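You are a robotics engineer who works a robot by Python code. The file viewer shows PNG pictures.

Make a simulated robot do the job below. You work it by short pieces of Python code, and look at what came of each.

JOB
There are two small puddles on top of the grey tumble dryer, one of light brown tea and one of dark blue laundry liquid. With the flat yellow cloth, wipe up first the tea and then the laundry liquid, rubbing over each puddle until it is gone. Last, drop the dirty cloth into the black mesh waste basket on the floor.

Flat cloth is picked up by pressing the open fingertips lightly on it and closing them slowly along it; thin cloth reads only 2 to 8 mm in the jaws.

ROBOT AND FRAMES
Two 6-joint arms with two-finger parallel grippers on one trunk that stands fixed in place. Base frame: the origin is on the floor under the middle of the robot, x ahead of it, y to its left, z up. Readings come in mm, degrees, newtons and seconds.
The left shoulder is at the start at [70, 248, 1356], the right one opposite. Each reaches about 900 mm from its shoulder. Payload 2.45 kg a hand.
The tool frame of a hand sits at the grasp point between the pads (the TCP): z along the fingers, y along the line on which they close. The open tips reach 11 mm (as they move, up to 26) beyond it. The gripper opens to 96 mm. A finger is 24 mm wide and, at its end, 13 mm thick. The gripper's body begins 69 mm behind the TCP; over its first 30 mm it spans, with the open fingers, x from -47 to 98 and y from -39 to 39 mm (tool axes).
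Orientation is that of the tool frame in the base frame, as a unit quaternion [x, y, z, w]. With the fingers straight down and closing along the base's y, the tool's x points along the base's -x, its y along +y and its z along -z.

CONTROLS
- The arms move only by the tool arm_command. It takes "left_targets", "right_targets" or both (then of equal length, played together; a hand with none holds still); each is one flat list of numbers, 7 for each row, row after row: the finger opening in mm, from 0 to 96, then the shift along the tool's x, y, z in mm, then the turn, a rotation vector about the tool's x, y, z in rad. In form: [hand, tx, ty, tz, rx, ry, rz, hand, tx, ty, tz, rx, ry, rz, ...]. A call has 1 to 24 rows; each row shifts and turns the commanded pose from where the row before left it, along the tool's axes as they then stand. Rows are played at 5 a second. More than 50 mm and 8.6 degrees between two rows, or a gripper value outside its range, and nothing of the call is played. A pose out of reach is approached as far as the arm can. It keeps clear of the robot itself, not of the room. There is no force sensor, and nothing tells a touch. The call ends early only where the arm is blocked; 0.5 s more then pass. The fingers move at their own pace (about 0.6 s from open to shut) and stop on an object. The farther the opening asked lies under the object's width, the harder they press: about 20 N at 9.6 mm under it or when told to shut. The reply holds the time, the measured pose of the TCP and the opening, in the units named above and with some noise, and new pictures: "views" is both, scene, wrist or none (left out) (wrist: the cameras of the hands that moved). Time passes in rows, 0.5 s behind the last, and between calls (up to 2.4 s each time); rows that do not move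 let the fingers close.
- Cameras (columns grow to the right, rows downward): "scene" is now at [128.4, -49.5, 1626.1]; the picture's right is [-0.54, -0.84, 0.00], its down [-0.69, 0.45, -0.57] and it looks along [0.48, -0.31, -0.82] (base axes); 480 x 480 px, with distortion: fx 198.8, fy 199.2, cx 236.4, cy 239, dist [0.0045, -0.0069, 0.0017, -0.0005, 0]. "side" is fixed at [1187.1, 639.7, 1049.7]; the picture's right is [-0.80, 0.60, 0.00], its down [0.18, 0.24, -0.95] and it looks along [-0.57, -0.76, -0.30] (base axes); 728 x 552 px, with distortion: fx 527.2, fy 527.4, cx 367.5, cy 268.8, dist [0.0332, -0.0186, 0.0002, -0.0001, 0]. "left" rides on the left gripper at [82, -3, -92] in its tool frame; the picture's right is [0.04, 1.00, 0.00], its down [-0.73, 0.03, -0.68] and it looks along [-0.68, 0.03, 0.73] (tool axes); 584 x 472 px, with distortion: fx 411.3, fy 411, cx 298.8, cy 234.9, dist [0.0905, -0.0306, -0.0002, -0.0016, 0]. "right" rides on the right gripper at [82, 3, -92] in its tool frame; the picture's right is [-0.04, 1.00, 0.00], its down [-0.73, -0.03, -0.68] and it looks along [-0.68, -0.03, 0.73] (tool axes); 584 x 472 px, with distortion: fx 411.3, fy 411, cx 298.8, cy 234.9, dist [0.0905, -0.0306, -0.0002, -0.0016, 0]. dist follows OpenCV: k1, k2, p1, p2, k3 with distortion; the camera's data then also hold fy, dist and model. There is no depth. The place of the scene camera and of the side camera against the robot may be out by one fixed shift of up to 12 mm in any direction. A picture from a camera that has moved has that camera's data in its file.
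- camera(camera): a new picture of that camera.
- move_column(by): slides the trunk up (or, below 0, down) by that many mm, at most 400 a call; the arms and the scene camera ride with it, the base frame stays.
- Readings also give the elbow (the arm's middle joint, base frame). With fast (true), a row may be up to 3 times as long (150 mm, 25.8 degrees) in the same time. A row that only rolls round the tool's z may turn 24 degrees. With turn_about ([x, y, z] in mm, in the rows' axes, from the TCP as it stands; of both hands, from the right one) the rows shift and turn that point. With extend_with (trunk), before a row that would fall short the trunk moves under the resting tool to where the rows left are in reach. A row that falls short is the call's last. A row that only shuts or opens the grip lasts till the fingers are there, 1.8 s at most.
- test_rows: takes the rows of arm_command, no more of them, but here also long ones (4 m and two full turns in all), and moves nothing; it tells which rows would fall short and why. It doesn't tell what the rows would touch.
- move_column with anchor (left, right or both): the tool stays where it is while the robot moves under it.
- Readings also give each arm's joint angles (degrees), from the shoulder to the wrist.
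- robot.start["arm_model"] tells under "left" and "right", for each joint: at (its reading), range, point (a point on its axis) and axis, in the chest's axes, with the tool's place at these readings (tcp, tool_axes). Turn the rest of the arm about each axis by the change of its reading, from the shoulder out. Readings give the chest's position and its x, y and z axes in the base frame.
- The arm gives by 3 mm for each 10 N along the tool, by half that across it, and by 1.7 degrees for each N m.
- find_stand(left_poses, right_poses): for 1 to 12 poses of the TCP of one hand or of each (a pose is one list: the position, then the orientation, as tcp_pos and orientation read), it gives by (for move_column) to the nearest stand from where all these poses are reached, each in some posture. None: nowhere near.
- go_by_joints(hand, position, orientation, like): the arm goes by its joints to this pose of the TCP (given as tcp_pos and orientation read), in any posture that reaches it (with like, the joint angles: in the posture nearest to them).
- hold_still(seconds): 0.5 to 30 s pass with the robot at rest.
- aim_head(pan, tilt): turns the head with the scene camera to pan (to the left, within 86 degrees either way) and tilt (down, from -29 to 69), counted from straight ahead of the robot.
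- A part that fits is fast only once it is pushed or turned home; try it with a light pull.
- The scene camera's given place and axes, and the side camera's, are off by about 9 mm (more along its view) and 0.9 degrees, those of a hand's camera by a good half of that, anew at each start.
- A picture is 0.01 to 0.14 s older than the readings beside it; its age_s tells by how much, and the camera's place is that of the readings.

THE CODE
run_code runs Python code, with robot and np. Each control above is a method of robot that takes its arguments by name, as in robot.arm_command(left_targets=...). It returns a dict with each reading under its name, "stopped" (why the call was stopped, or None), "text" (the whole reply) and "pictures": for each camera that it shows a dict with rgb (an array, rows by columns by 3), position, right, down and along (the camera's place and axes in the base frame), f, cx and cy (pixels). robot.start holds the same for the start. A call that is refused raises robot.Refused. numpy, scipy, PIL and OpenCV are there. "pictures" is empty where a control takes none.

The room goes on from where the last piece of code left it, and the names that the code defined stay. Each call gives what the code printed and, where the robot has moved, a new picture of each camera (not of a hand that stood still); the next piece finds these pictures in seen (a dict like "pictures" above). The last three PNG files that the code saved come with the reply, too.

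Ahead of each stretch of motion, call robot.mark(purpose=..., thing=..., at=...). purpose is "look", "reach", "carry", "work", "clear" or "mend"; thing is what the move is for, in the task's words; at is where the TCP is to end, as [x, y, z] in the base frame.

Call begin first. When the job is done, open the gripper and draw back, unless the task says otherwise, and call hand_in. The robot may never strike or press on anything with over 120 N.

Request:
begin()

```text
The code runs in /workdir/runs/start0.
time_s: 0.0
left_tcp_pos: [679.8, 247.0, 1069.4]
left_orientation: [0.0, 1.0, 0.0, -0.001]
left_finger_gap: 96.1
left_joint angles: [112.6, 0.1, 0.0, 66.2, 0.0, -46.2, -0.1]
left_elbow: [428.3, 252.8, 1468.8]
right_tcp_pos: [394.6, -531.1, 1070.4]
right_orientation: [-0.001, 1.0, 0.0, 0.0]
right_finger_gap: 96.1
right_joint angles: [165.1, 88.1, 0.0, 113.3, -94.4, -75.6, 24.1]
right_elbow: [103.8, -623.9, 1361.6]
trunk travel left (down, up): [-840.0, 0.0]
chest position: [4.0, -2.1, 1355.2]
chest axes: [[1.0, 0.0, -0.0037], [0.0, 1.0, 0.0017], [0.0037, -0.0017, 1.0]]
head pan, tilt: [-32.8, 55.0]
at 0 s; pictures: scene, right, left, side
```

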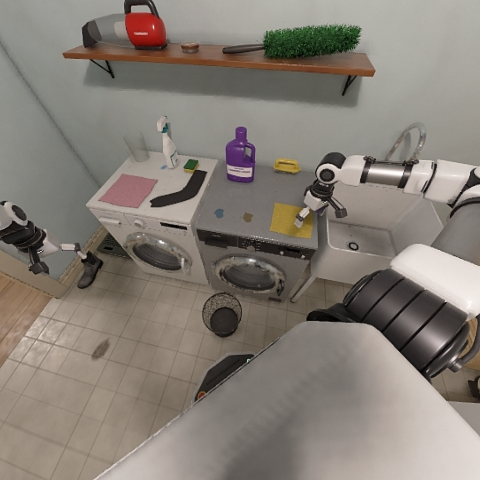

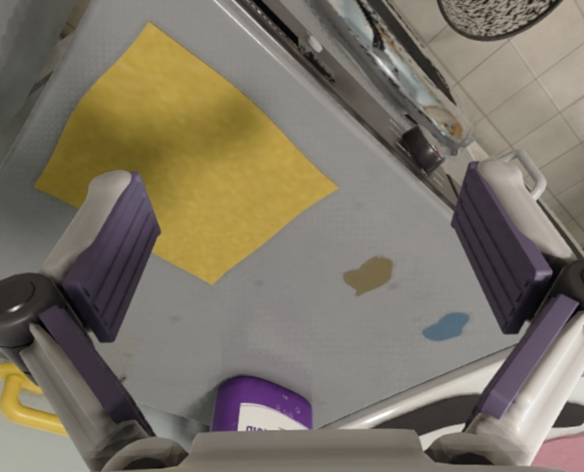

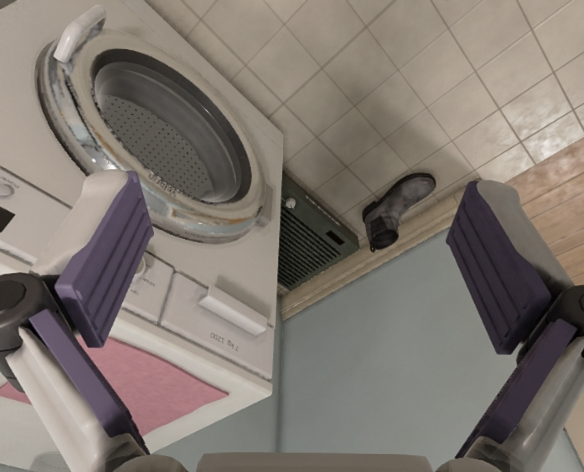

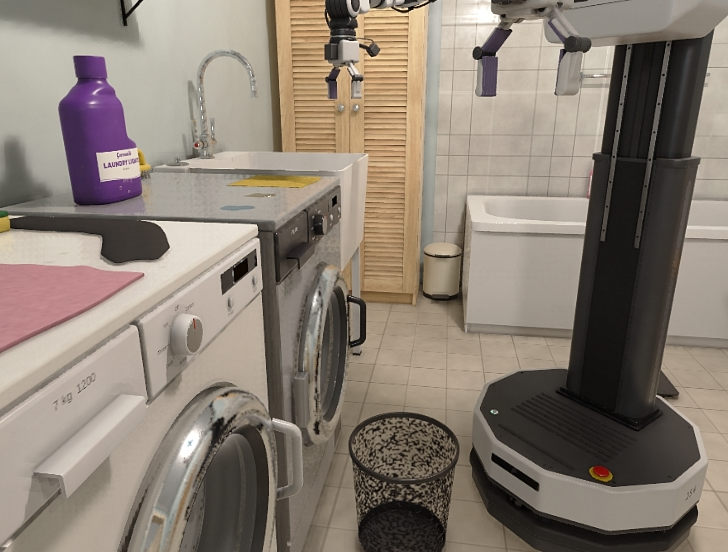

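```python
import cv2, json
from PIL import Image
st=robot.start
print(st.keys())
for k,v in st.items():
    if k not in('pictures',): print(k, v)
for c,p in st['pictures'].items():
    print(c,{k:v for k,v in p.items() if k!='rgb'})
P0=st['pictures']
for c in P0: Image.fromarray(P0[c]['rgb']).save(f'start_{c}.png')
def crop(p,x0,y0,x1,y1,s,name):
    im=Image.fromarray(p['rgb']).crop((x0,y0,x1,y1)).resize((int((x1-x0)*s),int((y1-y0)*s)),Image.BICUBIC); im.save(name)
crop(P0['scene'],180,110,380,350,4,'a.png')
crop(P0['side'],100,120,400,260,4,'b.png')
crop(P0['right'],0,0,584,472,2,'c.png')
```

```text
dict_keys(['stopped', 'text', 'time_s', 'left_tcp_pos', 'left_orientation', 'left_finger_gap', 'left_joint angles', 'left_elbow', 'right_tcp_pos', 'right_orientation', 'right_finger_gap', 'right_joint angles', 'right_elbow', 'trunk travel left (down, up)', 'chest position', 'chest axes', 'head pan, tilt', 'pictures', 'arm_model'])
stopped None
text time_s: 0.0
left_tcp_pos: [679.8, 247.0, 1069.4]
left_orientation: [0.0, 1.0, 0.0, -0.001]
left_finger_gap: 96.1
left_joint angles: [112.6, 0.1, 0.0, 66.2, 0.0, -46.2, -0.1]
left_elbow: [428.3, 252.8, 1468.8]
right_tcp_pos: [394.6, -531.1, 1070.4]
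right_orientation: [-0.001, 1.0, 0.0, 0.0]
right_finger_gap: 96.1
right_joint angles: [165.1, 88.1, 0.0, 113.3, -94.4, -75.6, 24.1]
right_elbow: [103.8, -623.9, 1361.6]
trunk travel left (down, up): [-840.0, 0.0]
chest position: [4.0, -2.1, 1355.2]
chest axes: [[1.0, 0.0, -0.0037], [0.0, 1.0, 0.0017], [0.0037, -0.0017, 1.0]]
head pan, tilt: [-32.8, 55.0]
time_s 0.0
left_tcp_pos [679.8, 247.0, 1069.4]
left_orientation [0.0, 1.0, 0.0, -0.001]
left_finger_gap 96.1
left_joint angles [112.6, 0.1, 0.0, 66.2, 0.0, -46.2, -0.1]
left_elbow [428.3, 252.8, 1468.8]
right_tcp_pos [394.6, -531.1, 1070.4]
right_orientation [-0.001, 1.0, 0.0, 0.0]
right_finger_gap 96.1
right_joint angles [165.1, 88.1, 0.0, 113.3, -94.4, -75.6, 24.1]
right_elbow [103.8, -623.9, 1361.6]
trunk travel left (down, up) [-840.0, 0.0]
chest position [4.0, -2.1, 1355.2]
chest axes [[1.0, 0.0, -0.0037], [0.0, 1.0, 0.0017], [0.0037, -0.0017, 1.0]]
head pan, tilt [-32.8, 55.0]
arm_model {'left': {'at': [112.56, 0.1, 0.0, 66.23, 0.03, -46.18, -0.12], 'range': [[-66.0, 170.0], [-23.0, 147.0], [0.0, 0.0], [2.0, 144.0], [-164.0, 164.0], [-115.0, 115.0], [-172.0, 172.0]], 'point': [[65.0, 178.2, 0.2], [65.0, 250.5, 0.1], [169.0, 250.8, 43.7], [423.5, 251.3, 116.9], [517.1, 251.4, 70.9], [670.7, 251.3, -74.6], [671.1, 251.1, -129.6]], 'axis': [[0.0, -1.0, 0.0017], [-0.387, 0.0015, 0.9221], [0.0, 0.0, 0.0], [-0.0016, 1.0, -0.0023], [-0.7259, 0.0005, 0.6878], [0.0019, -1.0, 0.0027], [-0.0063, 0.0027, 1.0]], 'slides': [False, False, False, False, False, False, False], 'tcp': [672.0, 250.7, -281.2], 'tool_axes': [[-1.0, 0.0002, -0.0063], [0.0002, 1.0, -0.0027], [0.0063, -0.0027, -1.0]]}, 'right': {'at': [165.13, 88.13, 0.0, 113.31, -94.39, -75.58, 24.12], 'range': [[-66.0, 170.0], [-23.0, 147.0], [0.0, 0.0], [2.0, 144.0], [-164.0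, 164.0], [-115.0, 115.0], [-172.0, 172.0]], 'point': [[65.0, -173.6, 0.8], [65.0, -246.0, 0.9], [66.0, -358.6, 4.7], [98.1, -621.5, 5.5], [198.4, -610.6, -21.1], [385.7, -527.0, -73.1], [386.0, -527.2, -128.1]], 'axis': [[0.0, -1.0, 0.0017], [0.9674, -0.0004, -0.2531], [0.0, 0.0, 0.0], [0.253, 0.0342, 0.9669], [0.8852, 0.395, -0.2456], [0.4086, -0.9127, 0.0045], [0.005, -0.0027, -1.0]], 'slides': [False, False, False, False, False, False, False], 'tcp': [386.7, -527.6, -279.6], 'tool_axes': [[-1.0, 0.0, -0.005], [0.0001, 1.0, -0.0027], [0.005, -0.0027, -1.0]]}}
scene {'position': array([ 128.4,  -49.5, 1626.1]), 'right': array([-5.423e-01, -8.402e-01,  6.000e-04]), 'down': array([-0.6905,  0.4452, -0.5701]), 'along': array([ 0.4788, -0.3096, -0.8216]), 'f': 198.8, 'cx': 236.4, 'cy': 239.0, 'fy': 199.2, 'dist': array([ 0.0045, -0.0069,  0.0017, -0.0005,  0.    ]), 'model': 'radial', 'age_s': 0.055}
right {'position': array([ 314. , -528.1, 1163.3]), 'right': array([3.920e-02, 9.992e-01, 5.000e-04]), 'down': array([ 0.7357, -0.0292,  0.6767]), 'along': array([ 0.6762, -0.0262, -0.7363]), 'f': 411.3, 'cx': 298.8, 'cy': 234.9, 'fy': 411.0, 'dist': array([ 0.0905, -0.0306, -0.0002, -0.0016,  0.    ]), 'model': 'radial', 'age_s': 0.039}
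left {'position': array([ 599.1,  243.5, 1161.8]), 'right': array([-3.920e-02,  9.992e-01,  9.000e-04]), 'down': array([0.7343, 0.0282, 0.6783]), 'along': array([ 0.6777,  0.0272, -0.7348]), 'f': 411.3, 'cx': 298.8, 'cy': 234.9, 'fy': 411.0, 'dist': array([ 0.0905, -0.0306, -0.0002, -0.0016,  0.    ]), 'model': 'radial', 'age_s': 0.031}
side {'position': array([1187.1,  639.7, 1049.7]), 'right': array([-0.798 ,  0.6027,  0.    ]), 'down': array([ 0.1804,  0.2388, -0.9542]), 'along': array([-0.575 , -0.7614, -0.2993]), 'f': 527.2, 'cx': 367.5, 'cy': 268.8, 'fy': 527.4, 'dist': array([ 0.0332, -0.0186,  0.0002, -0.0001,  0.    ]), 'model': 'radial', 'age_s': 0.047}
at 0 s; pictures: a.png, b.png, c.png
```

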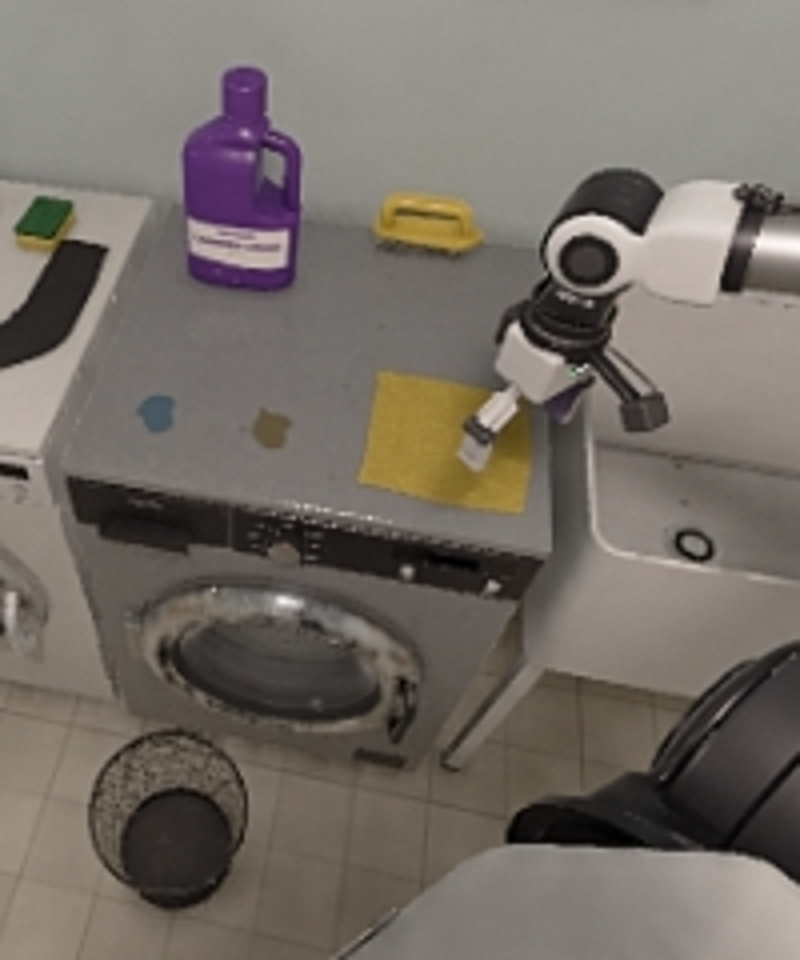

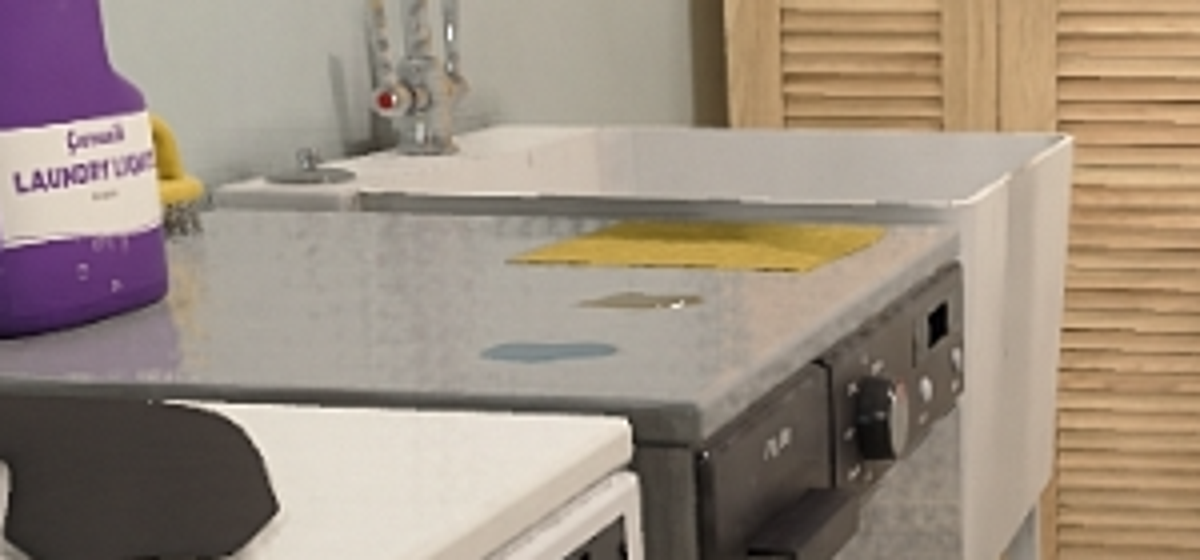

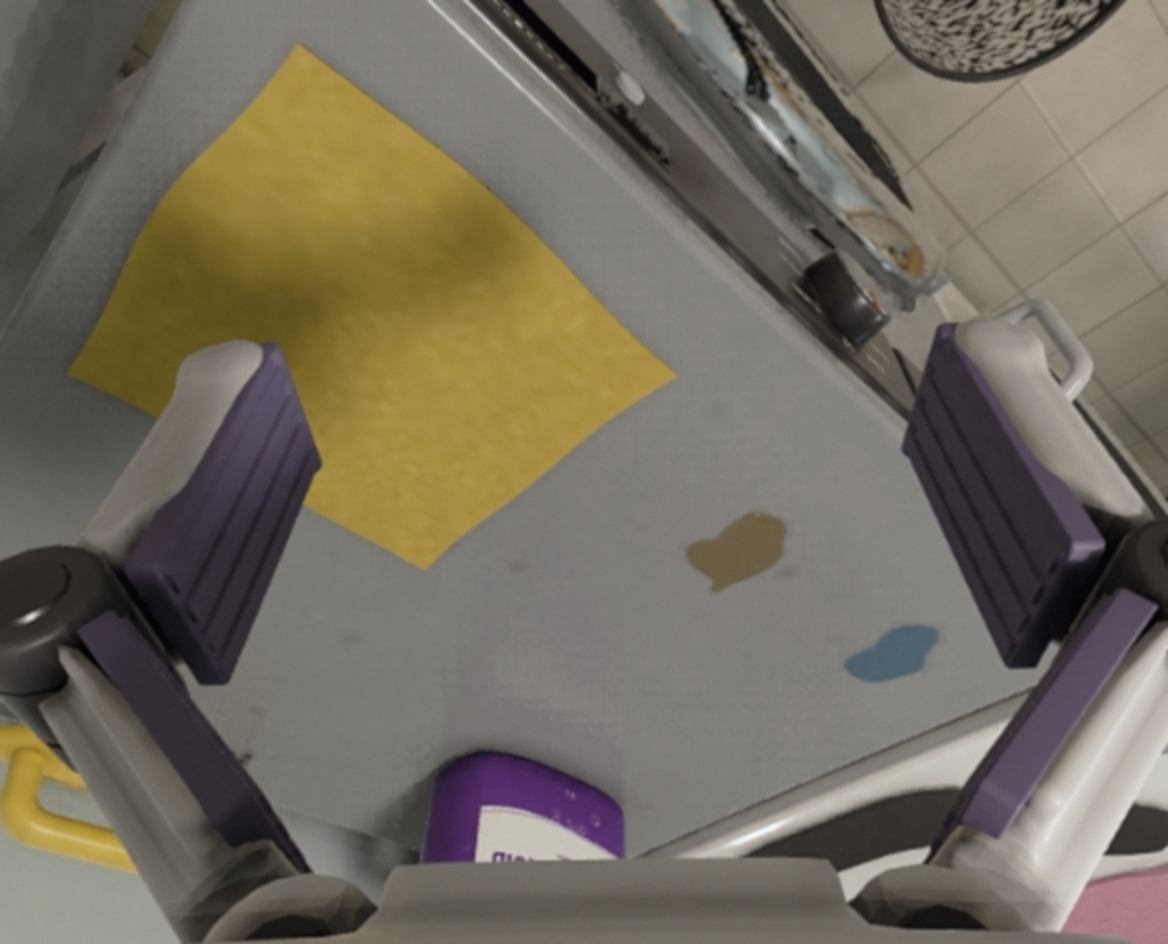

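```python
from scipy.spatial.transform import Rotation as Rot
from scipy.optimize import least_squares
def KK(p): return np.array([[p['f'],0,p['cx']],[0,p.get('fy',p['f']),p['cy']],[0,0,1.]])
def ray(p,u,v):
    n=cv2.undistortPoints(np.array([[[u,v]]],float),KK(p),np.array(p['dist'],float))[0,0]
    d=n[0]*np.array(p['right'])+n[1]*np.array(p['down'])+np.array(p['along'])
    return np.array(p['position'],float),d/np.linalg.norm(d)
def proj(p,X):
    X=np.atleast_2d(X).astype(float)-p['position']
    c=np.stack([X@p['right'],X@p['down'],X@p['along']],1)
    return cv2.projectPoints(c,np.zeros(3),np.zeros(3),KK(p),np.array(p['dist'],float))[0][:,0]
def onz(p,u,v,z):
    o,d=ray(p,u,v); return o+d*(z-o[2])/d[2]
def tri(obs):
    A=np.zeros((3,3));b=np.zeros(3);R=[ray(*o) for o in obs]
    for o,d in R:
        M=np.eye(3)-np.outer(d,d);A+=M;b+=M@o
    X=np.linalg.solve(A,b)
    return X,[round(float(np.linalg.norm(np.cross(X-o,d))),1) for o,d in R]
np.set_printoptions(precision=1,suppress=True)
sc=lambda x,y:(P0['scene'],180+x/4-.5,110+y/4-.5)
sd=lambda x,y:(P0['side'],100+x/4-.5,120+y/4-.5)
rt=lambda x,y:(P0['right'],x/2-.5,y/2-.5)
F={'tea':[sc(272,428),sd(643,301),rt(740,550)],
'blue':[sc(157,412),sd(550,352),rt(893,654)],
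'c_frontleft':[sc(360,482),sd(808,271),rt(679,376)],
'c_backleft':[sc(379,372),sd(505,262),rt(425,570)],
'c_frontright':[sc(524,514),sd(887,229),rt(299,43)],
'c_backright':[sd(628,222),rt(68,374)]}
for k,o in F.items():
    print(k,tri(o), 'pairs',[tri([o[i],o[j]])[0] for i in range(len(o)) for j in range(i+1,len(o))])
crop(P0['side'],320,380,520,552,5,'a.png')
crop(P0['scene'],190,280,260,350,12,'b.png')
```

```text
tea (array([ 662.8, -462.5,  852.9]), [3.1, 2.9, 0.3]) pairs [array([ 662.9, -462.7,  852.9]), array([ 663.2, -463. ,  854.3]), array([ 662. , -461.7,  851.8])]
blue (array([ 767.5, -355.2,  851.1]), [3.2, 3.4, 2.2]) pairs [array([ 767.2, -353. ,  852.2]), array([ 773.2, -356. ,  847.8]), array([ 764.6, -357.4,  850.6])]
c_frontleft (array([ 534.4, -500.7,  855.5]), [3.2, 5.1, 3.8]) pairs [array([ 532.5, -502.6,  853.5]), array([ 532. , -500.4,  863.3]), array([ 535.9, -498. ,  854.1])]
c_backleft (array([ 668.7, -641.3,  854.1]), [1.5, 2.1, 1.6]) pairs [array([ 668.2, -642.6,  853.1]), array([ 665.7, -639.4,  858.8]), array([ 669.1, -640.2,  853.7])]
c_frontright (array([ 393.1, -633.3,  855.1]), [4.3, 4.4, 4.3]) pairs [array([ 390.2, -636.4,  853.7]), array([ 390.5, -627.6,  869.3]), array([ 394.6, -630.2,  854. ])]
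c_backright (array([ 524.7, -768.8,  855.7]), [3.7, 3.7]) pairs [array([ 524.7, -768.8,  855.7])]
at 0 s; pictures: a.png, b.png
```

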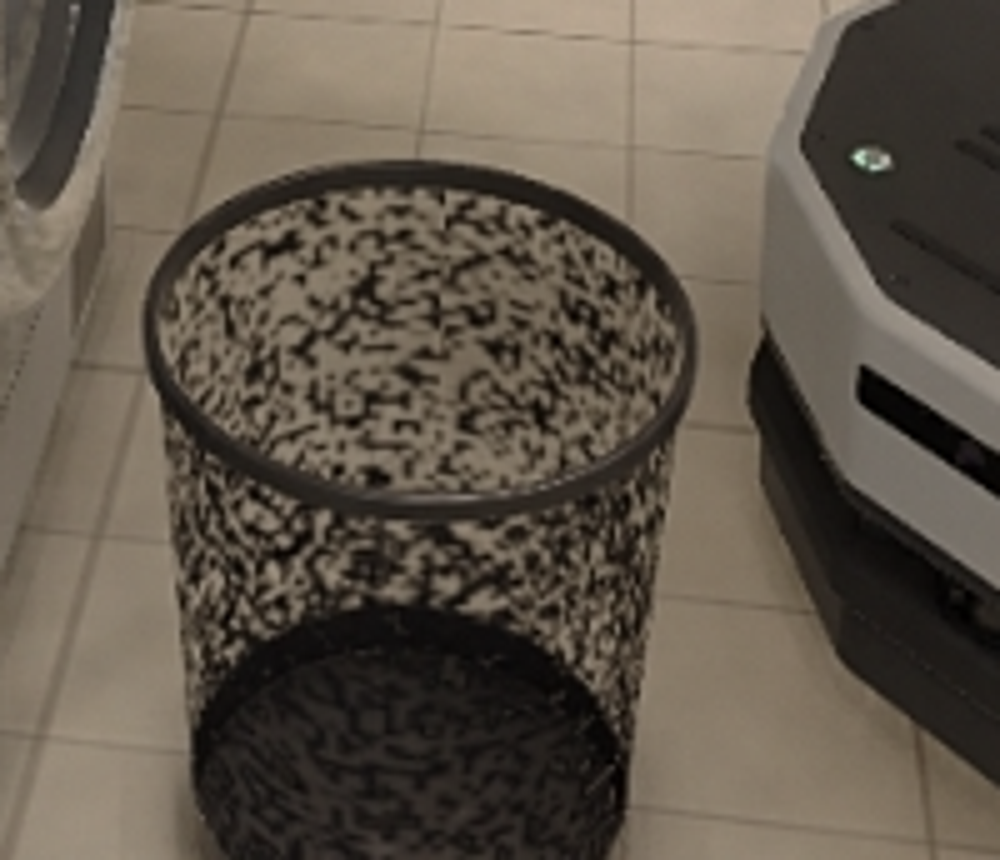

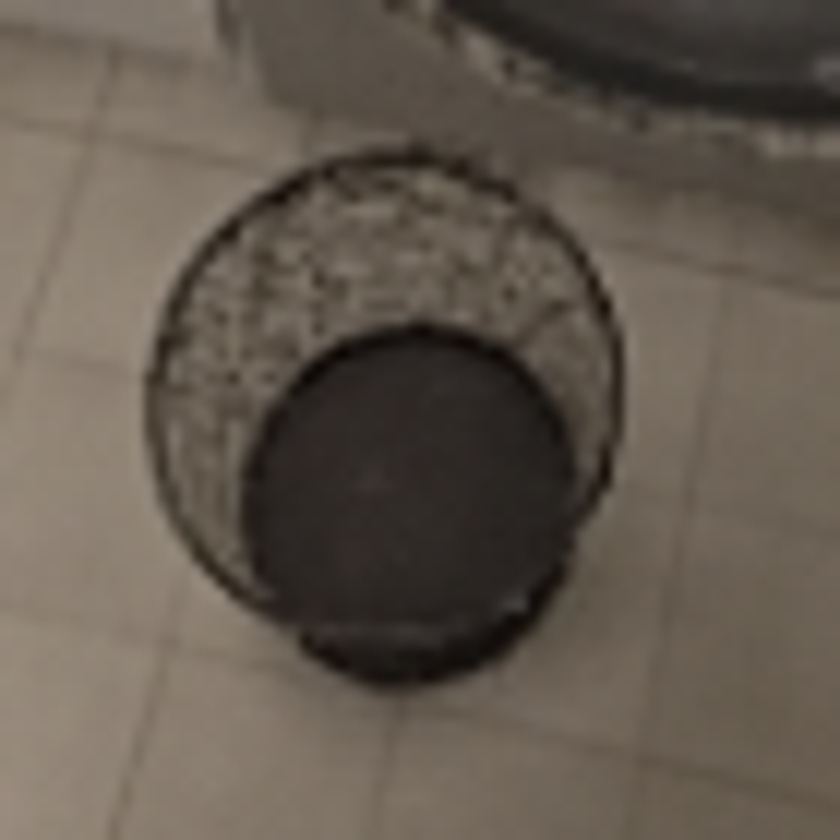

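```python
sdp=[(320+x/5-.5,380+y/5-.5) for x,y in [(150,325),(200,240),(300,185),(420,170),(540,192),(640,255),(688,340),(650,430),(540,490),(420,508),(300,485),(200,425)]]
scp=[(190+x/12-.5,280+y/12-.5) for x,y in [(152,400),(190,275),(290,180),(400,157),(520,195),(595,280),(620,385),(600,490),(200,545),(270,612),(400,630)]]
rtp=[(x/2-.5,y/2-.5) for x,y in [(880,10),(905,50),(970,77),(1040,63),(1100,22)]]
def res(q):
    r=[]
    for p,pts in((P0['side'],sdp),(P0['scene'],scp),(P0['right'],rtp)):
        for u,v in pts:
            X=onz(p,u,v,q[2]); r.append(np.hypot(*(X[:2]-q[:2]))-q[3])
    return r
s=least_squares(res,[500,-200,280,120]);print(s.x,np.array(res(s.x)))
Z=852
print('dryer corners',onz(*sc(65,462),Z),onz(*sc(548,553),Z),onz(*sc(155,200),Z),onz(*sd(700,408),Z),onz(*sd(962,222),Z))
print('front edge',[onz(*rt(*a),Z) for a in[(425,0),(660,215),(900,440)]])
print('left edge',[onz(*rt(*a),Z) for a in[(640,853),(850,770),(1030,690)]])
print('right edge',[onz(*rt(*a),Z) for a in[(180,0),(90,180),(0,335)]])
print('bottle',[onz(*rt(*a),Z) for a in[(432,780),(480,752),(560,772),(622,805)]])
img=P0['right']['rgb'].astype(int)
def outline(p,mask,z):
    n,lab,stt,cen=cv2.connectedComponentsWithStats(mask.astype(np.uint8))
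    i=1+np.argmax(stt[1:,4]); c=max(cv2.findContours((lab==i).astype(np.uint8),cv2.RETR_EXTERNAL,cv2.CHAIN_APPROX_NONE)[0],key=len)[:,0]
    return np.array([onz(p,u,v,z) for u,v in c])
m=np.zeros(img.shape[:2],bool);m[245:305,335:405]=1
tea=outline(P0['right'],m&(img[...,0]-img[...,2]>22),Z)
m=np.zeros(img.shape[:2],bool);m[305:350,415:478]=1
blue=outline(P0['right'],m&(img[...,2]-img[...,0]>18),Z)
for o in(tea,blue): print(o.mean(0),o.min(0),o.max(0))
print('cloth',[onz(*rt(*a),Z+2) for a in[(679,376),(425,570),(299,43),(68,374)]])
```

```text
[ 479.6 -160.9  283.9  126.7] [-2.3 -5.9 -2.7  0.4  1.5 -1.1  0.5 -0.9 -1.4  1.1 -0.1 -2.3 -0.7 -1.3
  0.  -0.9  0.2  1.6  2.3  3.3 -2.2  0.4 -2.3  1.6  1.4  2.3  4.3  3.2]
dryer corners [ 760.5 -217.   852. ] [ 339.  -624.6  852. ] [1176.9 -585.1  852. ] [ 770.5 -182.2  852. ] [ 325.6 -632.8  852. ]
front edge [array([ 386.4, -588. ,  852. ]), array([ 462.9, -509.4,  852. ]), array([ 585.2, -390.1,  852. ])]
left edge [array([1053.5, -520.7,  852. ]), array([ 913.5, -361.8,  852. ]), array([ 807.6, -262.3,  852. ])]
right edge [array([ 385. , -667.8,  852. ]), array([ 443.4, -724.7,  852. ]), array([ 510.3, -793.5,  852. ])]
bottle [array([ 917. , -679.4,  852. ]), array([ 877.8, -637.4,  852. ]), array([ 910.3, -580.7,  852. ]), array([ 965.3, -534.5,  852. ])]
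[ 664.3 -462.6  852. ] [ 635.4 -490.7  852. ] [ 697.5 -438.7  852. ]
[ 766.8 -357.7  852. ] [ 737.5 -385.4  852. ] [ 793.5 -335.   852. ]
cloth [array([ 540.2, -499.7,  854. ]), array([ 671., -641.,  854.]), array([ 397.5, -632.5,  854. ]), array([ 529.9, -773.6,  854. ])]
at 0 s; pictures: none, as the robot has not moved
```

```python
def pose(r,h='right'): return np.array(r[h+'_tcp_pos'],float),Rot.from_quat(r[h+'_orientation'])
def toolray(p,r,u,v):
    t,R=pose(r);o,d=ray(p,u,v);return R.inv().apply(o-t),R.inv().apply(d)
def ony(p,r,u,v,y):
    o,d=toolray(p,r,u,v);return o+d*(y-o[1])/d[1]
for nm,(x,y),s in[('L tip near',(272,345),-1),('L tip far',(321,465),-1),('L root near',(160,570),-1),('L root far',(226,683),-1),('R tip near',(945,325),1),('R tip far',(903,447),1),('R root near',(1075,545),1),('R root far',(1008,665),1)]:
    print(nm,ony(P0['right'],st,x/2-.5,y/2-.5,48*s))
crop(P0['side'],450,0,610,110,6,'a.png')
crop(P0['side'],300,0,410,110,8,'b.png')
def Rdown(yaw): return Rot.from_euler('z',yaw,degrees=True)*Rot.from_quat([0,1,0,0])
q=Rdown(-45).as_quat().tolist()
print(robot.find_stand(right_poses=[[535,-636,865]+q,[663,-462,875]+q,[800,-330,875]+q,[800,-390,875]+q]))
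for z in(700,600,500,450):
    print(z,robot.find_stand(right_poses=[[480,-161,z]+q]))
```

```text
L tip near [ 12.6 -48.   11. ]
L tip far [-12.6 -48.   12.2]
L root near [ 11.7 -48.  -31.9]
L root far [ -9.8 -48.  -32.3]
R tip near [16.  48.   4.7]
R tip far [-7.9 48.   6.9]
R root near [ 16.5  48.  -36.2]
R root far [ -5.3  48.  -35.4]
{'stopped': None, 'text': 'by: None', 'by': None, 'pictures': {}}
700 {'stopped': None, 'text': 'by: -100.0', 'by': -100.0, 'pictures': {}}
600 {'stopped': None, 'text': 'by: -200.0', 'by': -200.0, 'pictures': {}}
500 {'stopped': None, 'text': 'by: -300.0', 'by': -300.0, 'pictures': {}}
450 {'stopped': None, 'text': 'by: -400.0', 'by': -400.0, 'pictures': {}}
at 0 s; pictures: scene, side, a.png, b.png
```

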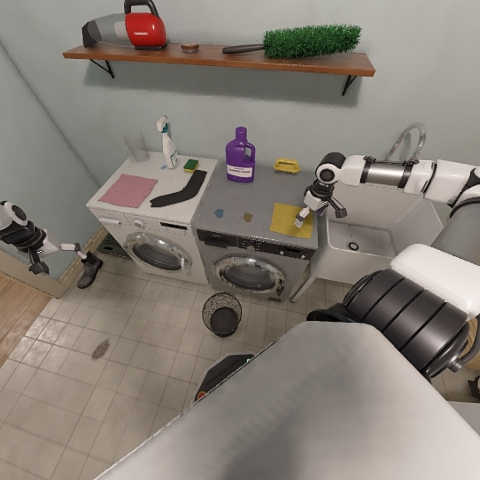

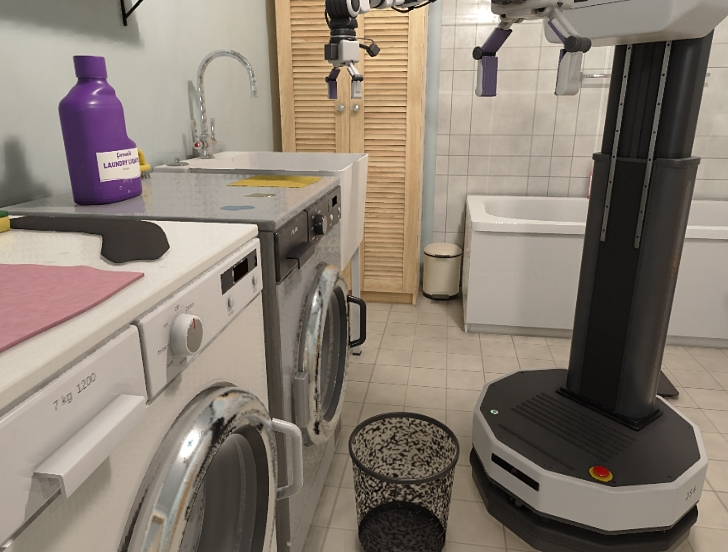

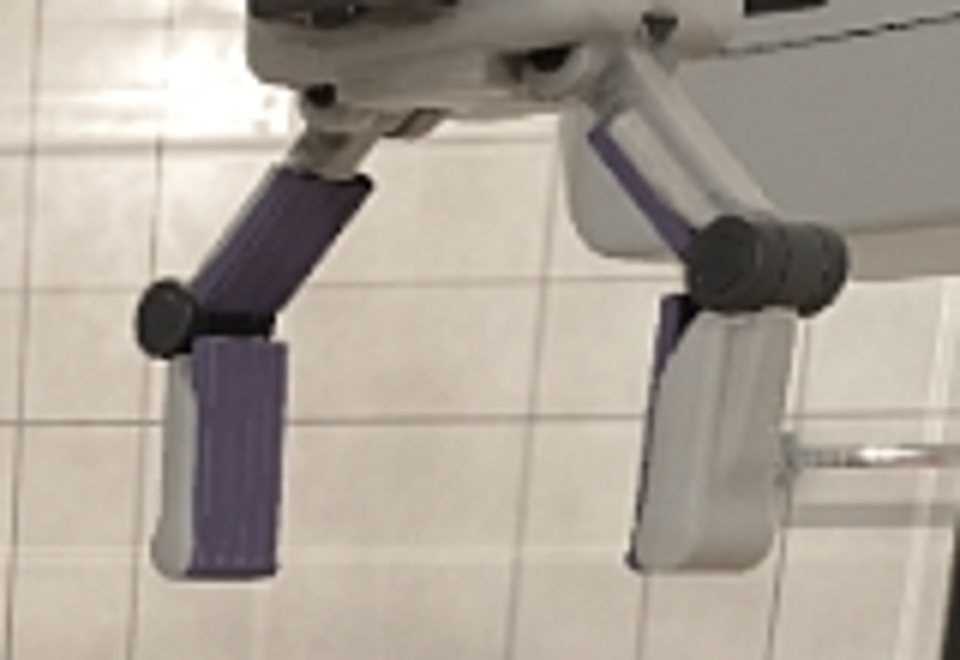

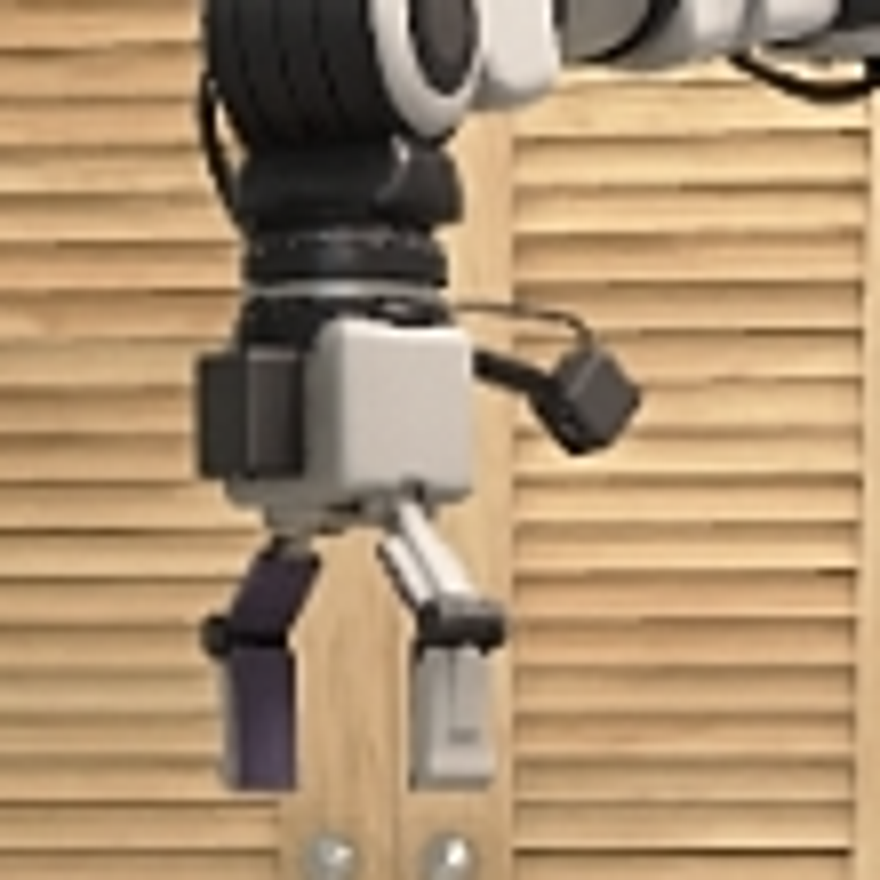

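```python
for p in([535,-636,865],[663,-462,875],[766,-356,875],[800,-330,875],[800,-390,875]):
    print(p,robot.find_stand(right_poses=[p+q])['by'])
AM=st['arm_model']['right']
CH0=np.array(st['chest position']);CA=np.array(st['chest axes']).T
def fk(qd,dz=0,AM=AM):
    R=np.eye(3);t=np.zeros(3);pts=[]
    for i in range(7):
        a=np.array(AM['axis'][i]);p=np.array(AM['point'][i]);pts.append(R@p+t)
        if np.linalg.norm(a)<.5: continue
        Ri=Rot.from_rotvec(a/np.linalg.norm(a)*np.radians(qd[i]-AM['at'][i])).as_matrix()
        t=t+R@(p-Ri@p);R=R@Ri
    T=R@np.array(AM['tcp'])+t;Rt=R@np.array(AM['tool_axes']).T
    o=CH0+[0,0,dz]
    return CA@T+o,Rot.from_matrix(CA@Rt),np.array([CA@p+o for p in pts])
idx=[0,1,3,4,5,6];rng=np.array(AM['range'])[idx]
def ik(p,R,q0,dz=0):
    def f(x):
        qq=np.zeros(7);qq[idx]=x;T,Rt,_=fk(qq,dz)
        return np.r_[T-p,300*(Rt*R.inv()).as_rotvec()]
    s=least_squares(f,np.clip(np.array(q0)[idx],rng[:,0]+.01,rng[:,1]-.01),bounds=(rng[:,0],rng[:,1]))
    qq=np.zeros(7);qq[idx]=s.x;return qq,np.linalg.norm(s.fun)
print(fk(AM['at'])[0])
for dz in(0,-100,-200,-250,-300):
    print('dz',dz);q0=np.array(AM['at'])
    for p in([450,-570,1000],[535,-636,865],[663,-462,875],[766,-356,875],[800,-330,875],[800,-390,875]):
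        q0,e=ik(np.array(p),Rdown(-45),q0,dz);print('  ',p,q0,round(e,1),fk(q0,dz)[2][3])
```

```text
[535, -636, 865] -200.0
[663, -462, 875] -200.0
[766, -356, 875] None
[800, -330, 875] None
[800, -390, 875] None
[ 389.7 -529.2 1073.3]
dz 0
   [450, -570, 1000] [ 170.   104.6    0.   102.3 -106.9  -78.    57.1] 49.6 [  83.1 -611.6 1256.6]
   [535, -636, 865] [ 170.   119.2    0.    87.6 -120.2  -64.8   43.3] 141.6 [  67.7 -576.  1169.5]
   [663, -462, 875] [ 170.   131.8    0.   104.  -134.7  -65.    55.8] 249.3 [  56.  -528.  1103.3]
   [766, -356, 875] [ 170.   147.     0.   108.8 -148.7  -62.5   55.4] 348.4 [  44.8 -452.7 1039.7]
   [800, -330, 875] [ 170.   147.     0.   109.2 -147.3  -60.8   55.4] 381.2 [  44.8 -452.7 1039.7]
   [800, -390, 875] [ 170.   142.     0.   106.8 -144.9  -58.6   55.8] 374.1 [  48.1 -479.5 1058.6]
dz -100
   [450, -570, 1000] [146.1  61.9   0.   97.7 -66.9 -52.8  53.5] 0.0 [ 193.4 -579.6 1385. ]
   [535, -636, 865] [101.8  42.8   0.   57.2 -12.  -42.2  11.7] 0.0 [ 345.  -503.6 1281.6]
   [663, -462, 875] [ 96.3  20.5   0.   47.1  -2.9 -48.8  26.5] 0.0 [ 422.1 -379.8 1263.2]
   [766, -356, 875] [ 80.5   8.6   0.   10.4   1.5 -67.   36. ] 30.6 [ 430.3 -304.1 1163.6]
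   [800, -330, 875] [ 80.9   6.2   0.   10.4   1.  -64.8  38.5] 55.2 [ 432.9 -288.9 1165.8]
   [800, -390, 875] [ 80.9  10.7   0.   10.4   1.8 -64.2  33.8] 62.6 [ 428.6 -317.9 1166.5]
dz -200
   [450, -570, 1000] [161.   61.8   0.   97.6 -64.4 -67.5  52.3] 0.0 [ 156.1 -579.3 1313. ]
   [535, -636, 865] [119.3  46.7   0.   65.5 -28.2 -49.1  21.5] 0.0 [ 308.7 -521.7 1254.6]
   [663, -462, 875] [110.   21.9   0.   56.3  -9.2 -52.7  29.9] 0.0 [ 407.2 -388.1 1245.6]
   [766, -356, 875] [ 88.7   8.8   0.   10.4   0.2 -76.5  36.2] 16.1 [ 439.5 -305.5 1115.8]
   [800, -330, 875] [ 88.8   6.4   0.   10.4   0.1 -74.   38.6] 41.0 [ 441.6 -289.9 1116.6]
   [800, -390, 875] [ 88.8  11.    0.   10.4   0.2 -73.3  34. ] 48.5 [ 437.1 -319.6 1116.8]
dz -250
   [450, -570, 1000] [165.6  59.1   0.   95.8 -60.5 -72.7  50.2] 0.0 [ 147.2 -570.4 1284.7]
   [535, -636, 865] [126.8  47.7   0.   67.3 -33.  -54.3  24.4] 0.0 [ 290.2 -526.  1231.9]
   [663, -462, 875] [115.6  22.1   0.   57.9 -11.3 -56.5  31.1] 0.0 [ 396.2 -389.8 1227.8]
   [766, -356, 875] [ 92.8   8.8   0.   10.4  -0.4 -80.9  36.2] 13.2 [ 441.3 -305.8 1092.5]
   [800, -330, 875] [ 92.8   6.4   0.   10.4  -0.3 -78.3  38.6] 38.1 [ 443.4 -290.1 1092.7]
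   [800, -390, 875] [ 92.8  11.    0.   10.4  -0.6 -77.5  34.1] 45.6 [ 438.8 -319.9 1092.7]
dz -300
   [450, -570, 1000] [168.5  55.2   0.   92.7 -55.7 -77.   47.3] 0.0 [ 142.1 -556.6 1259.5]
   [535, -636, 865] [133.1  47.8   0.   67.5 -35.8 -60.   25.9] 0.0 [ 274.3 -526.6 1205.1]
   [663, -462, 875] [120.4  22.1   0.   57.9 -12.6 -61.2  31.8] 0.0 [ 384.8 -389.8 1204.8]
   [766, -356, 875] [ 96.9   8.8   0.   10.4  -1.1 -85.   36.3] 13.3 [ 441.3 -305.8 1069.4]
   [800, -330, 875] [ 96.8   6.4   0.   10.4  -0.8 -82.2  38.7] 38.2 [ 443.4 -290.1 1068.8]
   [800, -390, 875] [ 96.8  11.    0.   10.4  -1.3 -81.4  34.1] 45.6 [ 438.8 -319.9 1068.6]
at 0 s; pictures: scene, side
```

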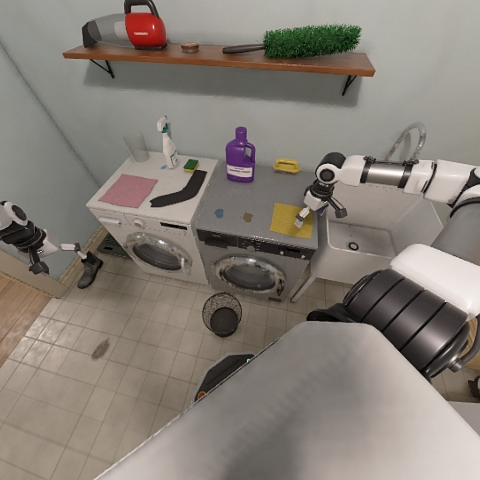

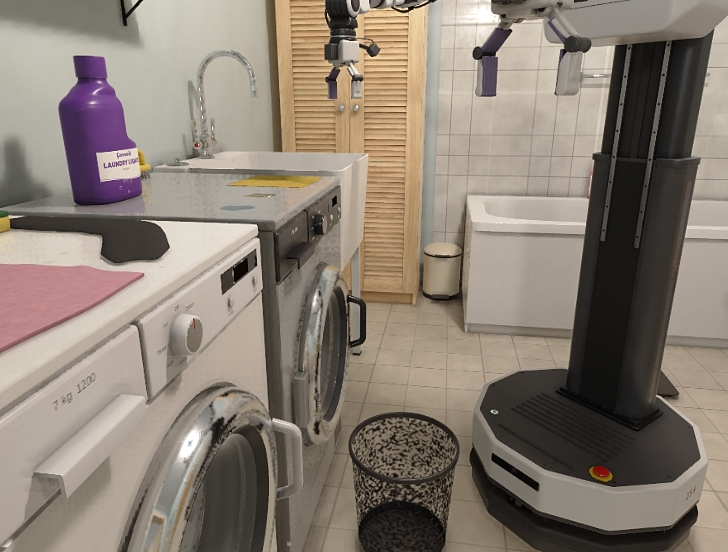

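```python
def Rtool(yaw,tilt=0): return Rdown(yaw)*Rot.from_euler('y',-tilt,degrees=True)
print(Rtool(0,20).apply([0,0,1]))
for dz in(-170,):
  for yaw,tilt in((-45,25),(-30,20),(-30,25),(-20,20),(-20,25)):
    q0=np.array([110,22,0,56,-9,-52,30.]);o=[]
    for p in([766,-356,878],[795,-335,878],[795,-380,878]):
        q0,e=ik(np.array(p),Rtool(yaw,tilt),q0,dz);o.append((round(q0[3]),round(q0[5]),round(e)))
    print(dz,yaw,tilt,o)
q0=np.array(AM['at'])
for s in np.linspace(0,1,6):
    q0,e=ik(np.array([394.6,-531.1,1070.4])*(1-s)+s*np.array([535,-636,1070.4]),Rtool(-45*s),q0,0);print(q0,round(e,1))
CMD=[np.array(st['right_tcp_pos'],float),Rdown(0)]
def mkrows(way,start=None):
    p,R=start or CMD;rows=[]
    for g,p2,R2 in way:
        p2=np.array(p2,float)
        rows+= [float(g)]+R.inv().apply(p2-p).tolist()+(R.inv()*R2).as_rotvec().tolist();p,R=p2,R2
    return rows,[p,R]
def seg(p0,R0,p1,R1,g0,g1,n,ease=True):
    out=[];rv=(R0.inv()*R1).as_rotvec()
    for i in range(1,n+1):
        s=i/n
        if ease: s=0.5*s+0.5*(3*s*s-2*s**3)
        out.append((g0+(g1-g0)*s,np.array(p0)*(1-s)+np.array(p1)*s,R0*Rot.from_rotvec(rv*s)))
    return out
def play(way,views='none',**kw):
    global CMD,last
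    rows,end=mkrows(way)
    last=robot.arm_command(right_targets=rows,views=views,**kw);CMD=end
    p,R=pose(last)
    print('t',last['time_s'],'stopped',last['stopped'],'cmd',CMD[0],'meas',p,'err',p-CMD[0],'rot',np.degrees((R*CMD[1].inv()).as_rotvec()),'gap',last['right_finger_gap'],'chest',last['chest position'])
    return last
w=seg(CMD[0],CMD[1],[535,-636,1070.4],Rtool(-45),96,80,8)
w=[(80,p,R) for g,p,R in w]
print(robot.test_rows(right_targets=mkrows(w)[0])['text'])
```

```text
[ 0.3  0.  -0.9]
-170 -45 25 [(51, -36, 0), (34, -45, 0), (31, -45, 0)]
-170 -30 20 [(50, -35, 0), (33, -45, 0), (28, -47, 0)]
-170 -30 25 [(56, -27, 0), (43, -35, 0), (40, -36, 0)]
-170 -20 20 [(52, -32, 0), (36, -41, 0), (32, -44, 0)]
-170 -20 25 [(58, -24, 0), (46, -31, 0), (43, -32, 0)]
[157.7  79.8   0.  112.1 -89.4 -65.6  24. ] 0.0
[147.4  67.7   0.  104.4 -77.3 -53.   25.7] 0.0
[140.3  60.5   0.   96.1 -65.3 -47.5  25.2] 0.0
[133.8  55.1   0.   87.2 -52.8 -45.4  23.8] 0.0
[127.3  50.6   0.   77.3 -40.4 -46.3  22.4] 0.0
[120.2  46.9   0.   65.8 -28.8 -49.6  21.9] 0.0
every row is in reach
at 0 s; pictures: scene, side
```

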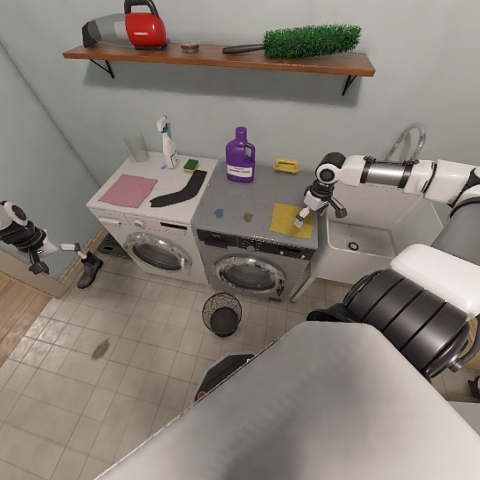

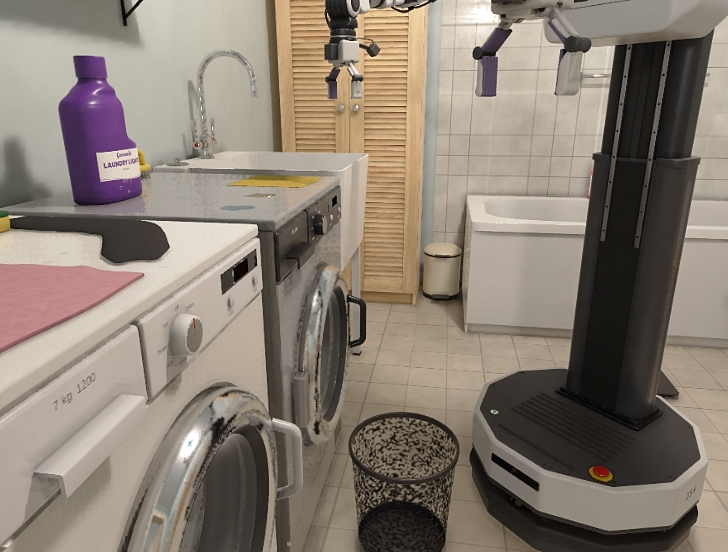

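```python
robot.mark(purpose='reach',thing='flat yellow cloth',at=[535,-636,869])
r1=play(w,views='wrist')
print(r1['text'])
assert r1['stopped'] is None and abs(r1['right_tcp_pos'][2]-1070)<6
r2=robot.move_column(by=-160)
print(r2['text'])
```

```text
t 2.7 stopped None cmd [ 535.  -636.  1070.4] meas [ 530.3 -635.3 1072.8] err [-4.7  0.7  2.4] rot [-0.1  0.  -0. ] gap 80.1 chest [6.4, -2.3, 1356.4]
time_s: 2.7
left_tcp_pos: [679.6, 247.0, 1069.5]
left_orientation: [0.0, 1.0, 0.001, -0.001]
left_finger_gap: 96.1
left_joint angles: [112.8, 0.1, 0.0, 66.6, 0.0, -46.0, -0.1]
left_elbow: [429.1, 250.1, 1471.0]
right_tcp_pos: [530.3, -635.3, 1072.8]
right_orientation: [0.383, 0.924, -0.001, 0.0]
right_finger_gap: 80.1
right_joint angles: [123.5, 48.5, 0.0, 69.5, -33.2, -48.8, 24.8]
right_elbow: [295.7, -528.7, 1467.4]
right joints allow a turn about the tool's z of: [140.0, -190.0]
trunk travel left (down, up): [-840.0, 0.0]
chest position: [6.4, -2.3, 1356.4]
chest axes: [[1.0, 0.0001, -0.0046], [-0.0001, 1.0, 0.0017], [0.0046, -0.0017, 1.0]]
head pan, tilt: [-32.8, 55.0]
time_s: 5.3
left_tcp_pos: [679.0, 246.5, 908.9]
left_orientation: [0.0, 1.0, 0.001, -0.001]
left_finger_gap: 96.1
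left_joint angles: [112.5, 0.0, 0.0, 66.3, 0.0, -46.1, 0.0]
left_elbow: [429.9, 247.5, 1314.1]
right_tcp_pos: [531.2, -635.1, 914.4]
right_orientation: [0.383, 0.924, -0.001, -0.001]
right_finger_gap: 80.1
right_joint angles: [123.1, 48.5, 0.0, 69.2, -32.8, -48.9, 24.5]
right_elbow: [296.4, -531.1, 1307.1]
trunk travel left (down, up): [-680.0, 160.0]
chest position: [4.4, -2.5, 1197.3]
chest axes: [[1.0, 0.0, -0.0043], [0.0, 1.0, 0.0016], [0.0043, -0.0016, 1.0]]
head pan, tilt: [-32.8, 55.0]
at 5 s; pictures: scene, right, left, side
```

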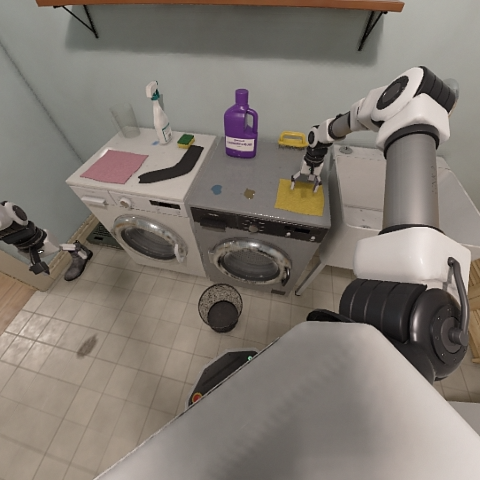

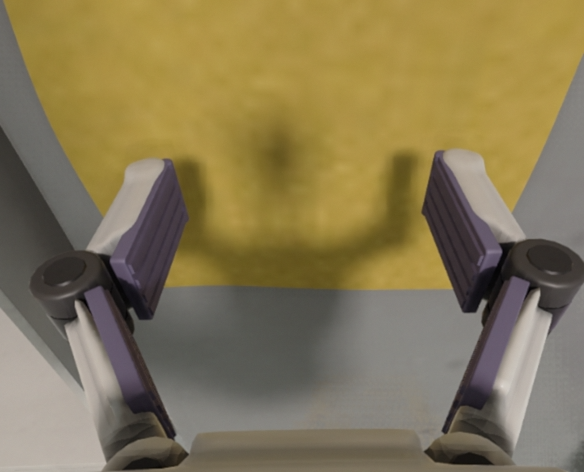

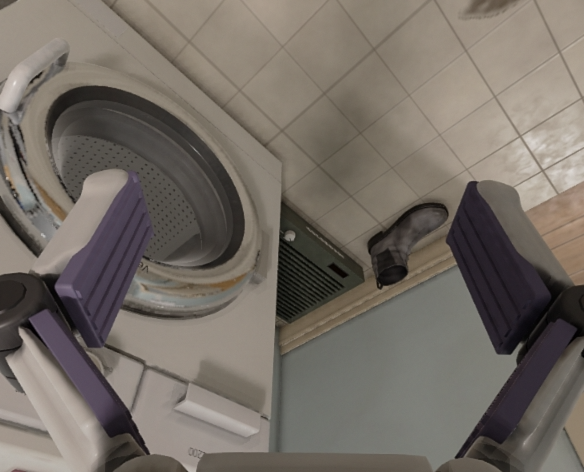

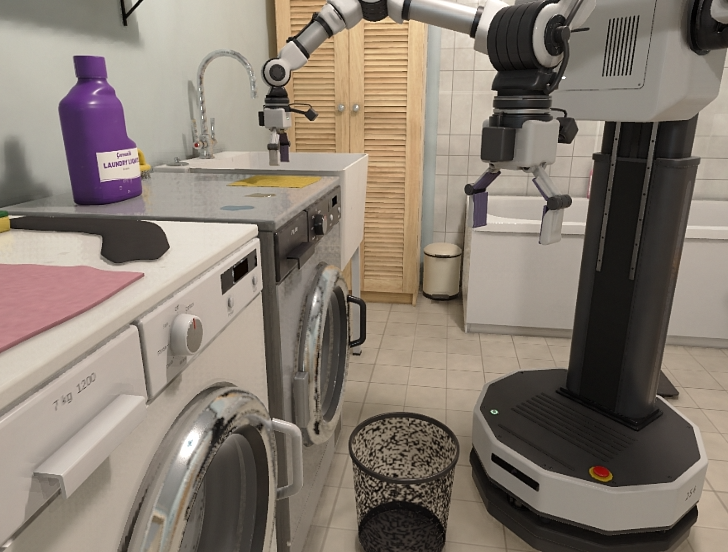

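```python
S2=dict(seen)
crop(r1['pictures']['right'],0,0,584,472,2,'a.png')
crop(S2['right'],0,0,584,472,2,'b.png')
crop(S2['side'],210,100,350,220,8,'c.png')
for r in(st,r1,r2):
    print(fk(r['right_joint angles'],r['chest position'][2]-CH0[2])[0],r['right_tcp_pos'])
print({k:v for k,v in S2['right'].items() if k!='rgb'})
```

```text
[ 389.5 -529.4 1073.2] [394.6, -531.1, 1070.4]
[ 526.1 -633.7 1078.1] [530.3, -635.3, 1072.8]
[ 525.4 -634.3  916.9] [531.2, -635.1, 914.4]
{'position': array([ 475.2, -575.2, 1006.4]), 'right': array([0.7, 0.7, 0. ]), 'down': array([ 0.5, -0.5,  0.7]), 'along': array([ 0.5, -0.5, -0.7]), 'f': 411.3, 'cx': 298.8, 'cy': 234.9, 'fy': 411.0, 'dist': array([ 0.1, -0. , -0. , -0. ,  0. ]), 'model': 'radial', 'age_s': 0.041}
at 5 s; pictures: a.png, b.png, c.png
```

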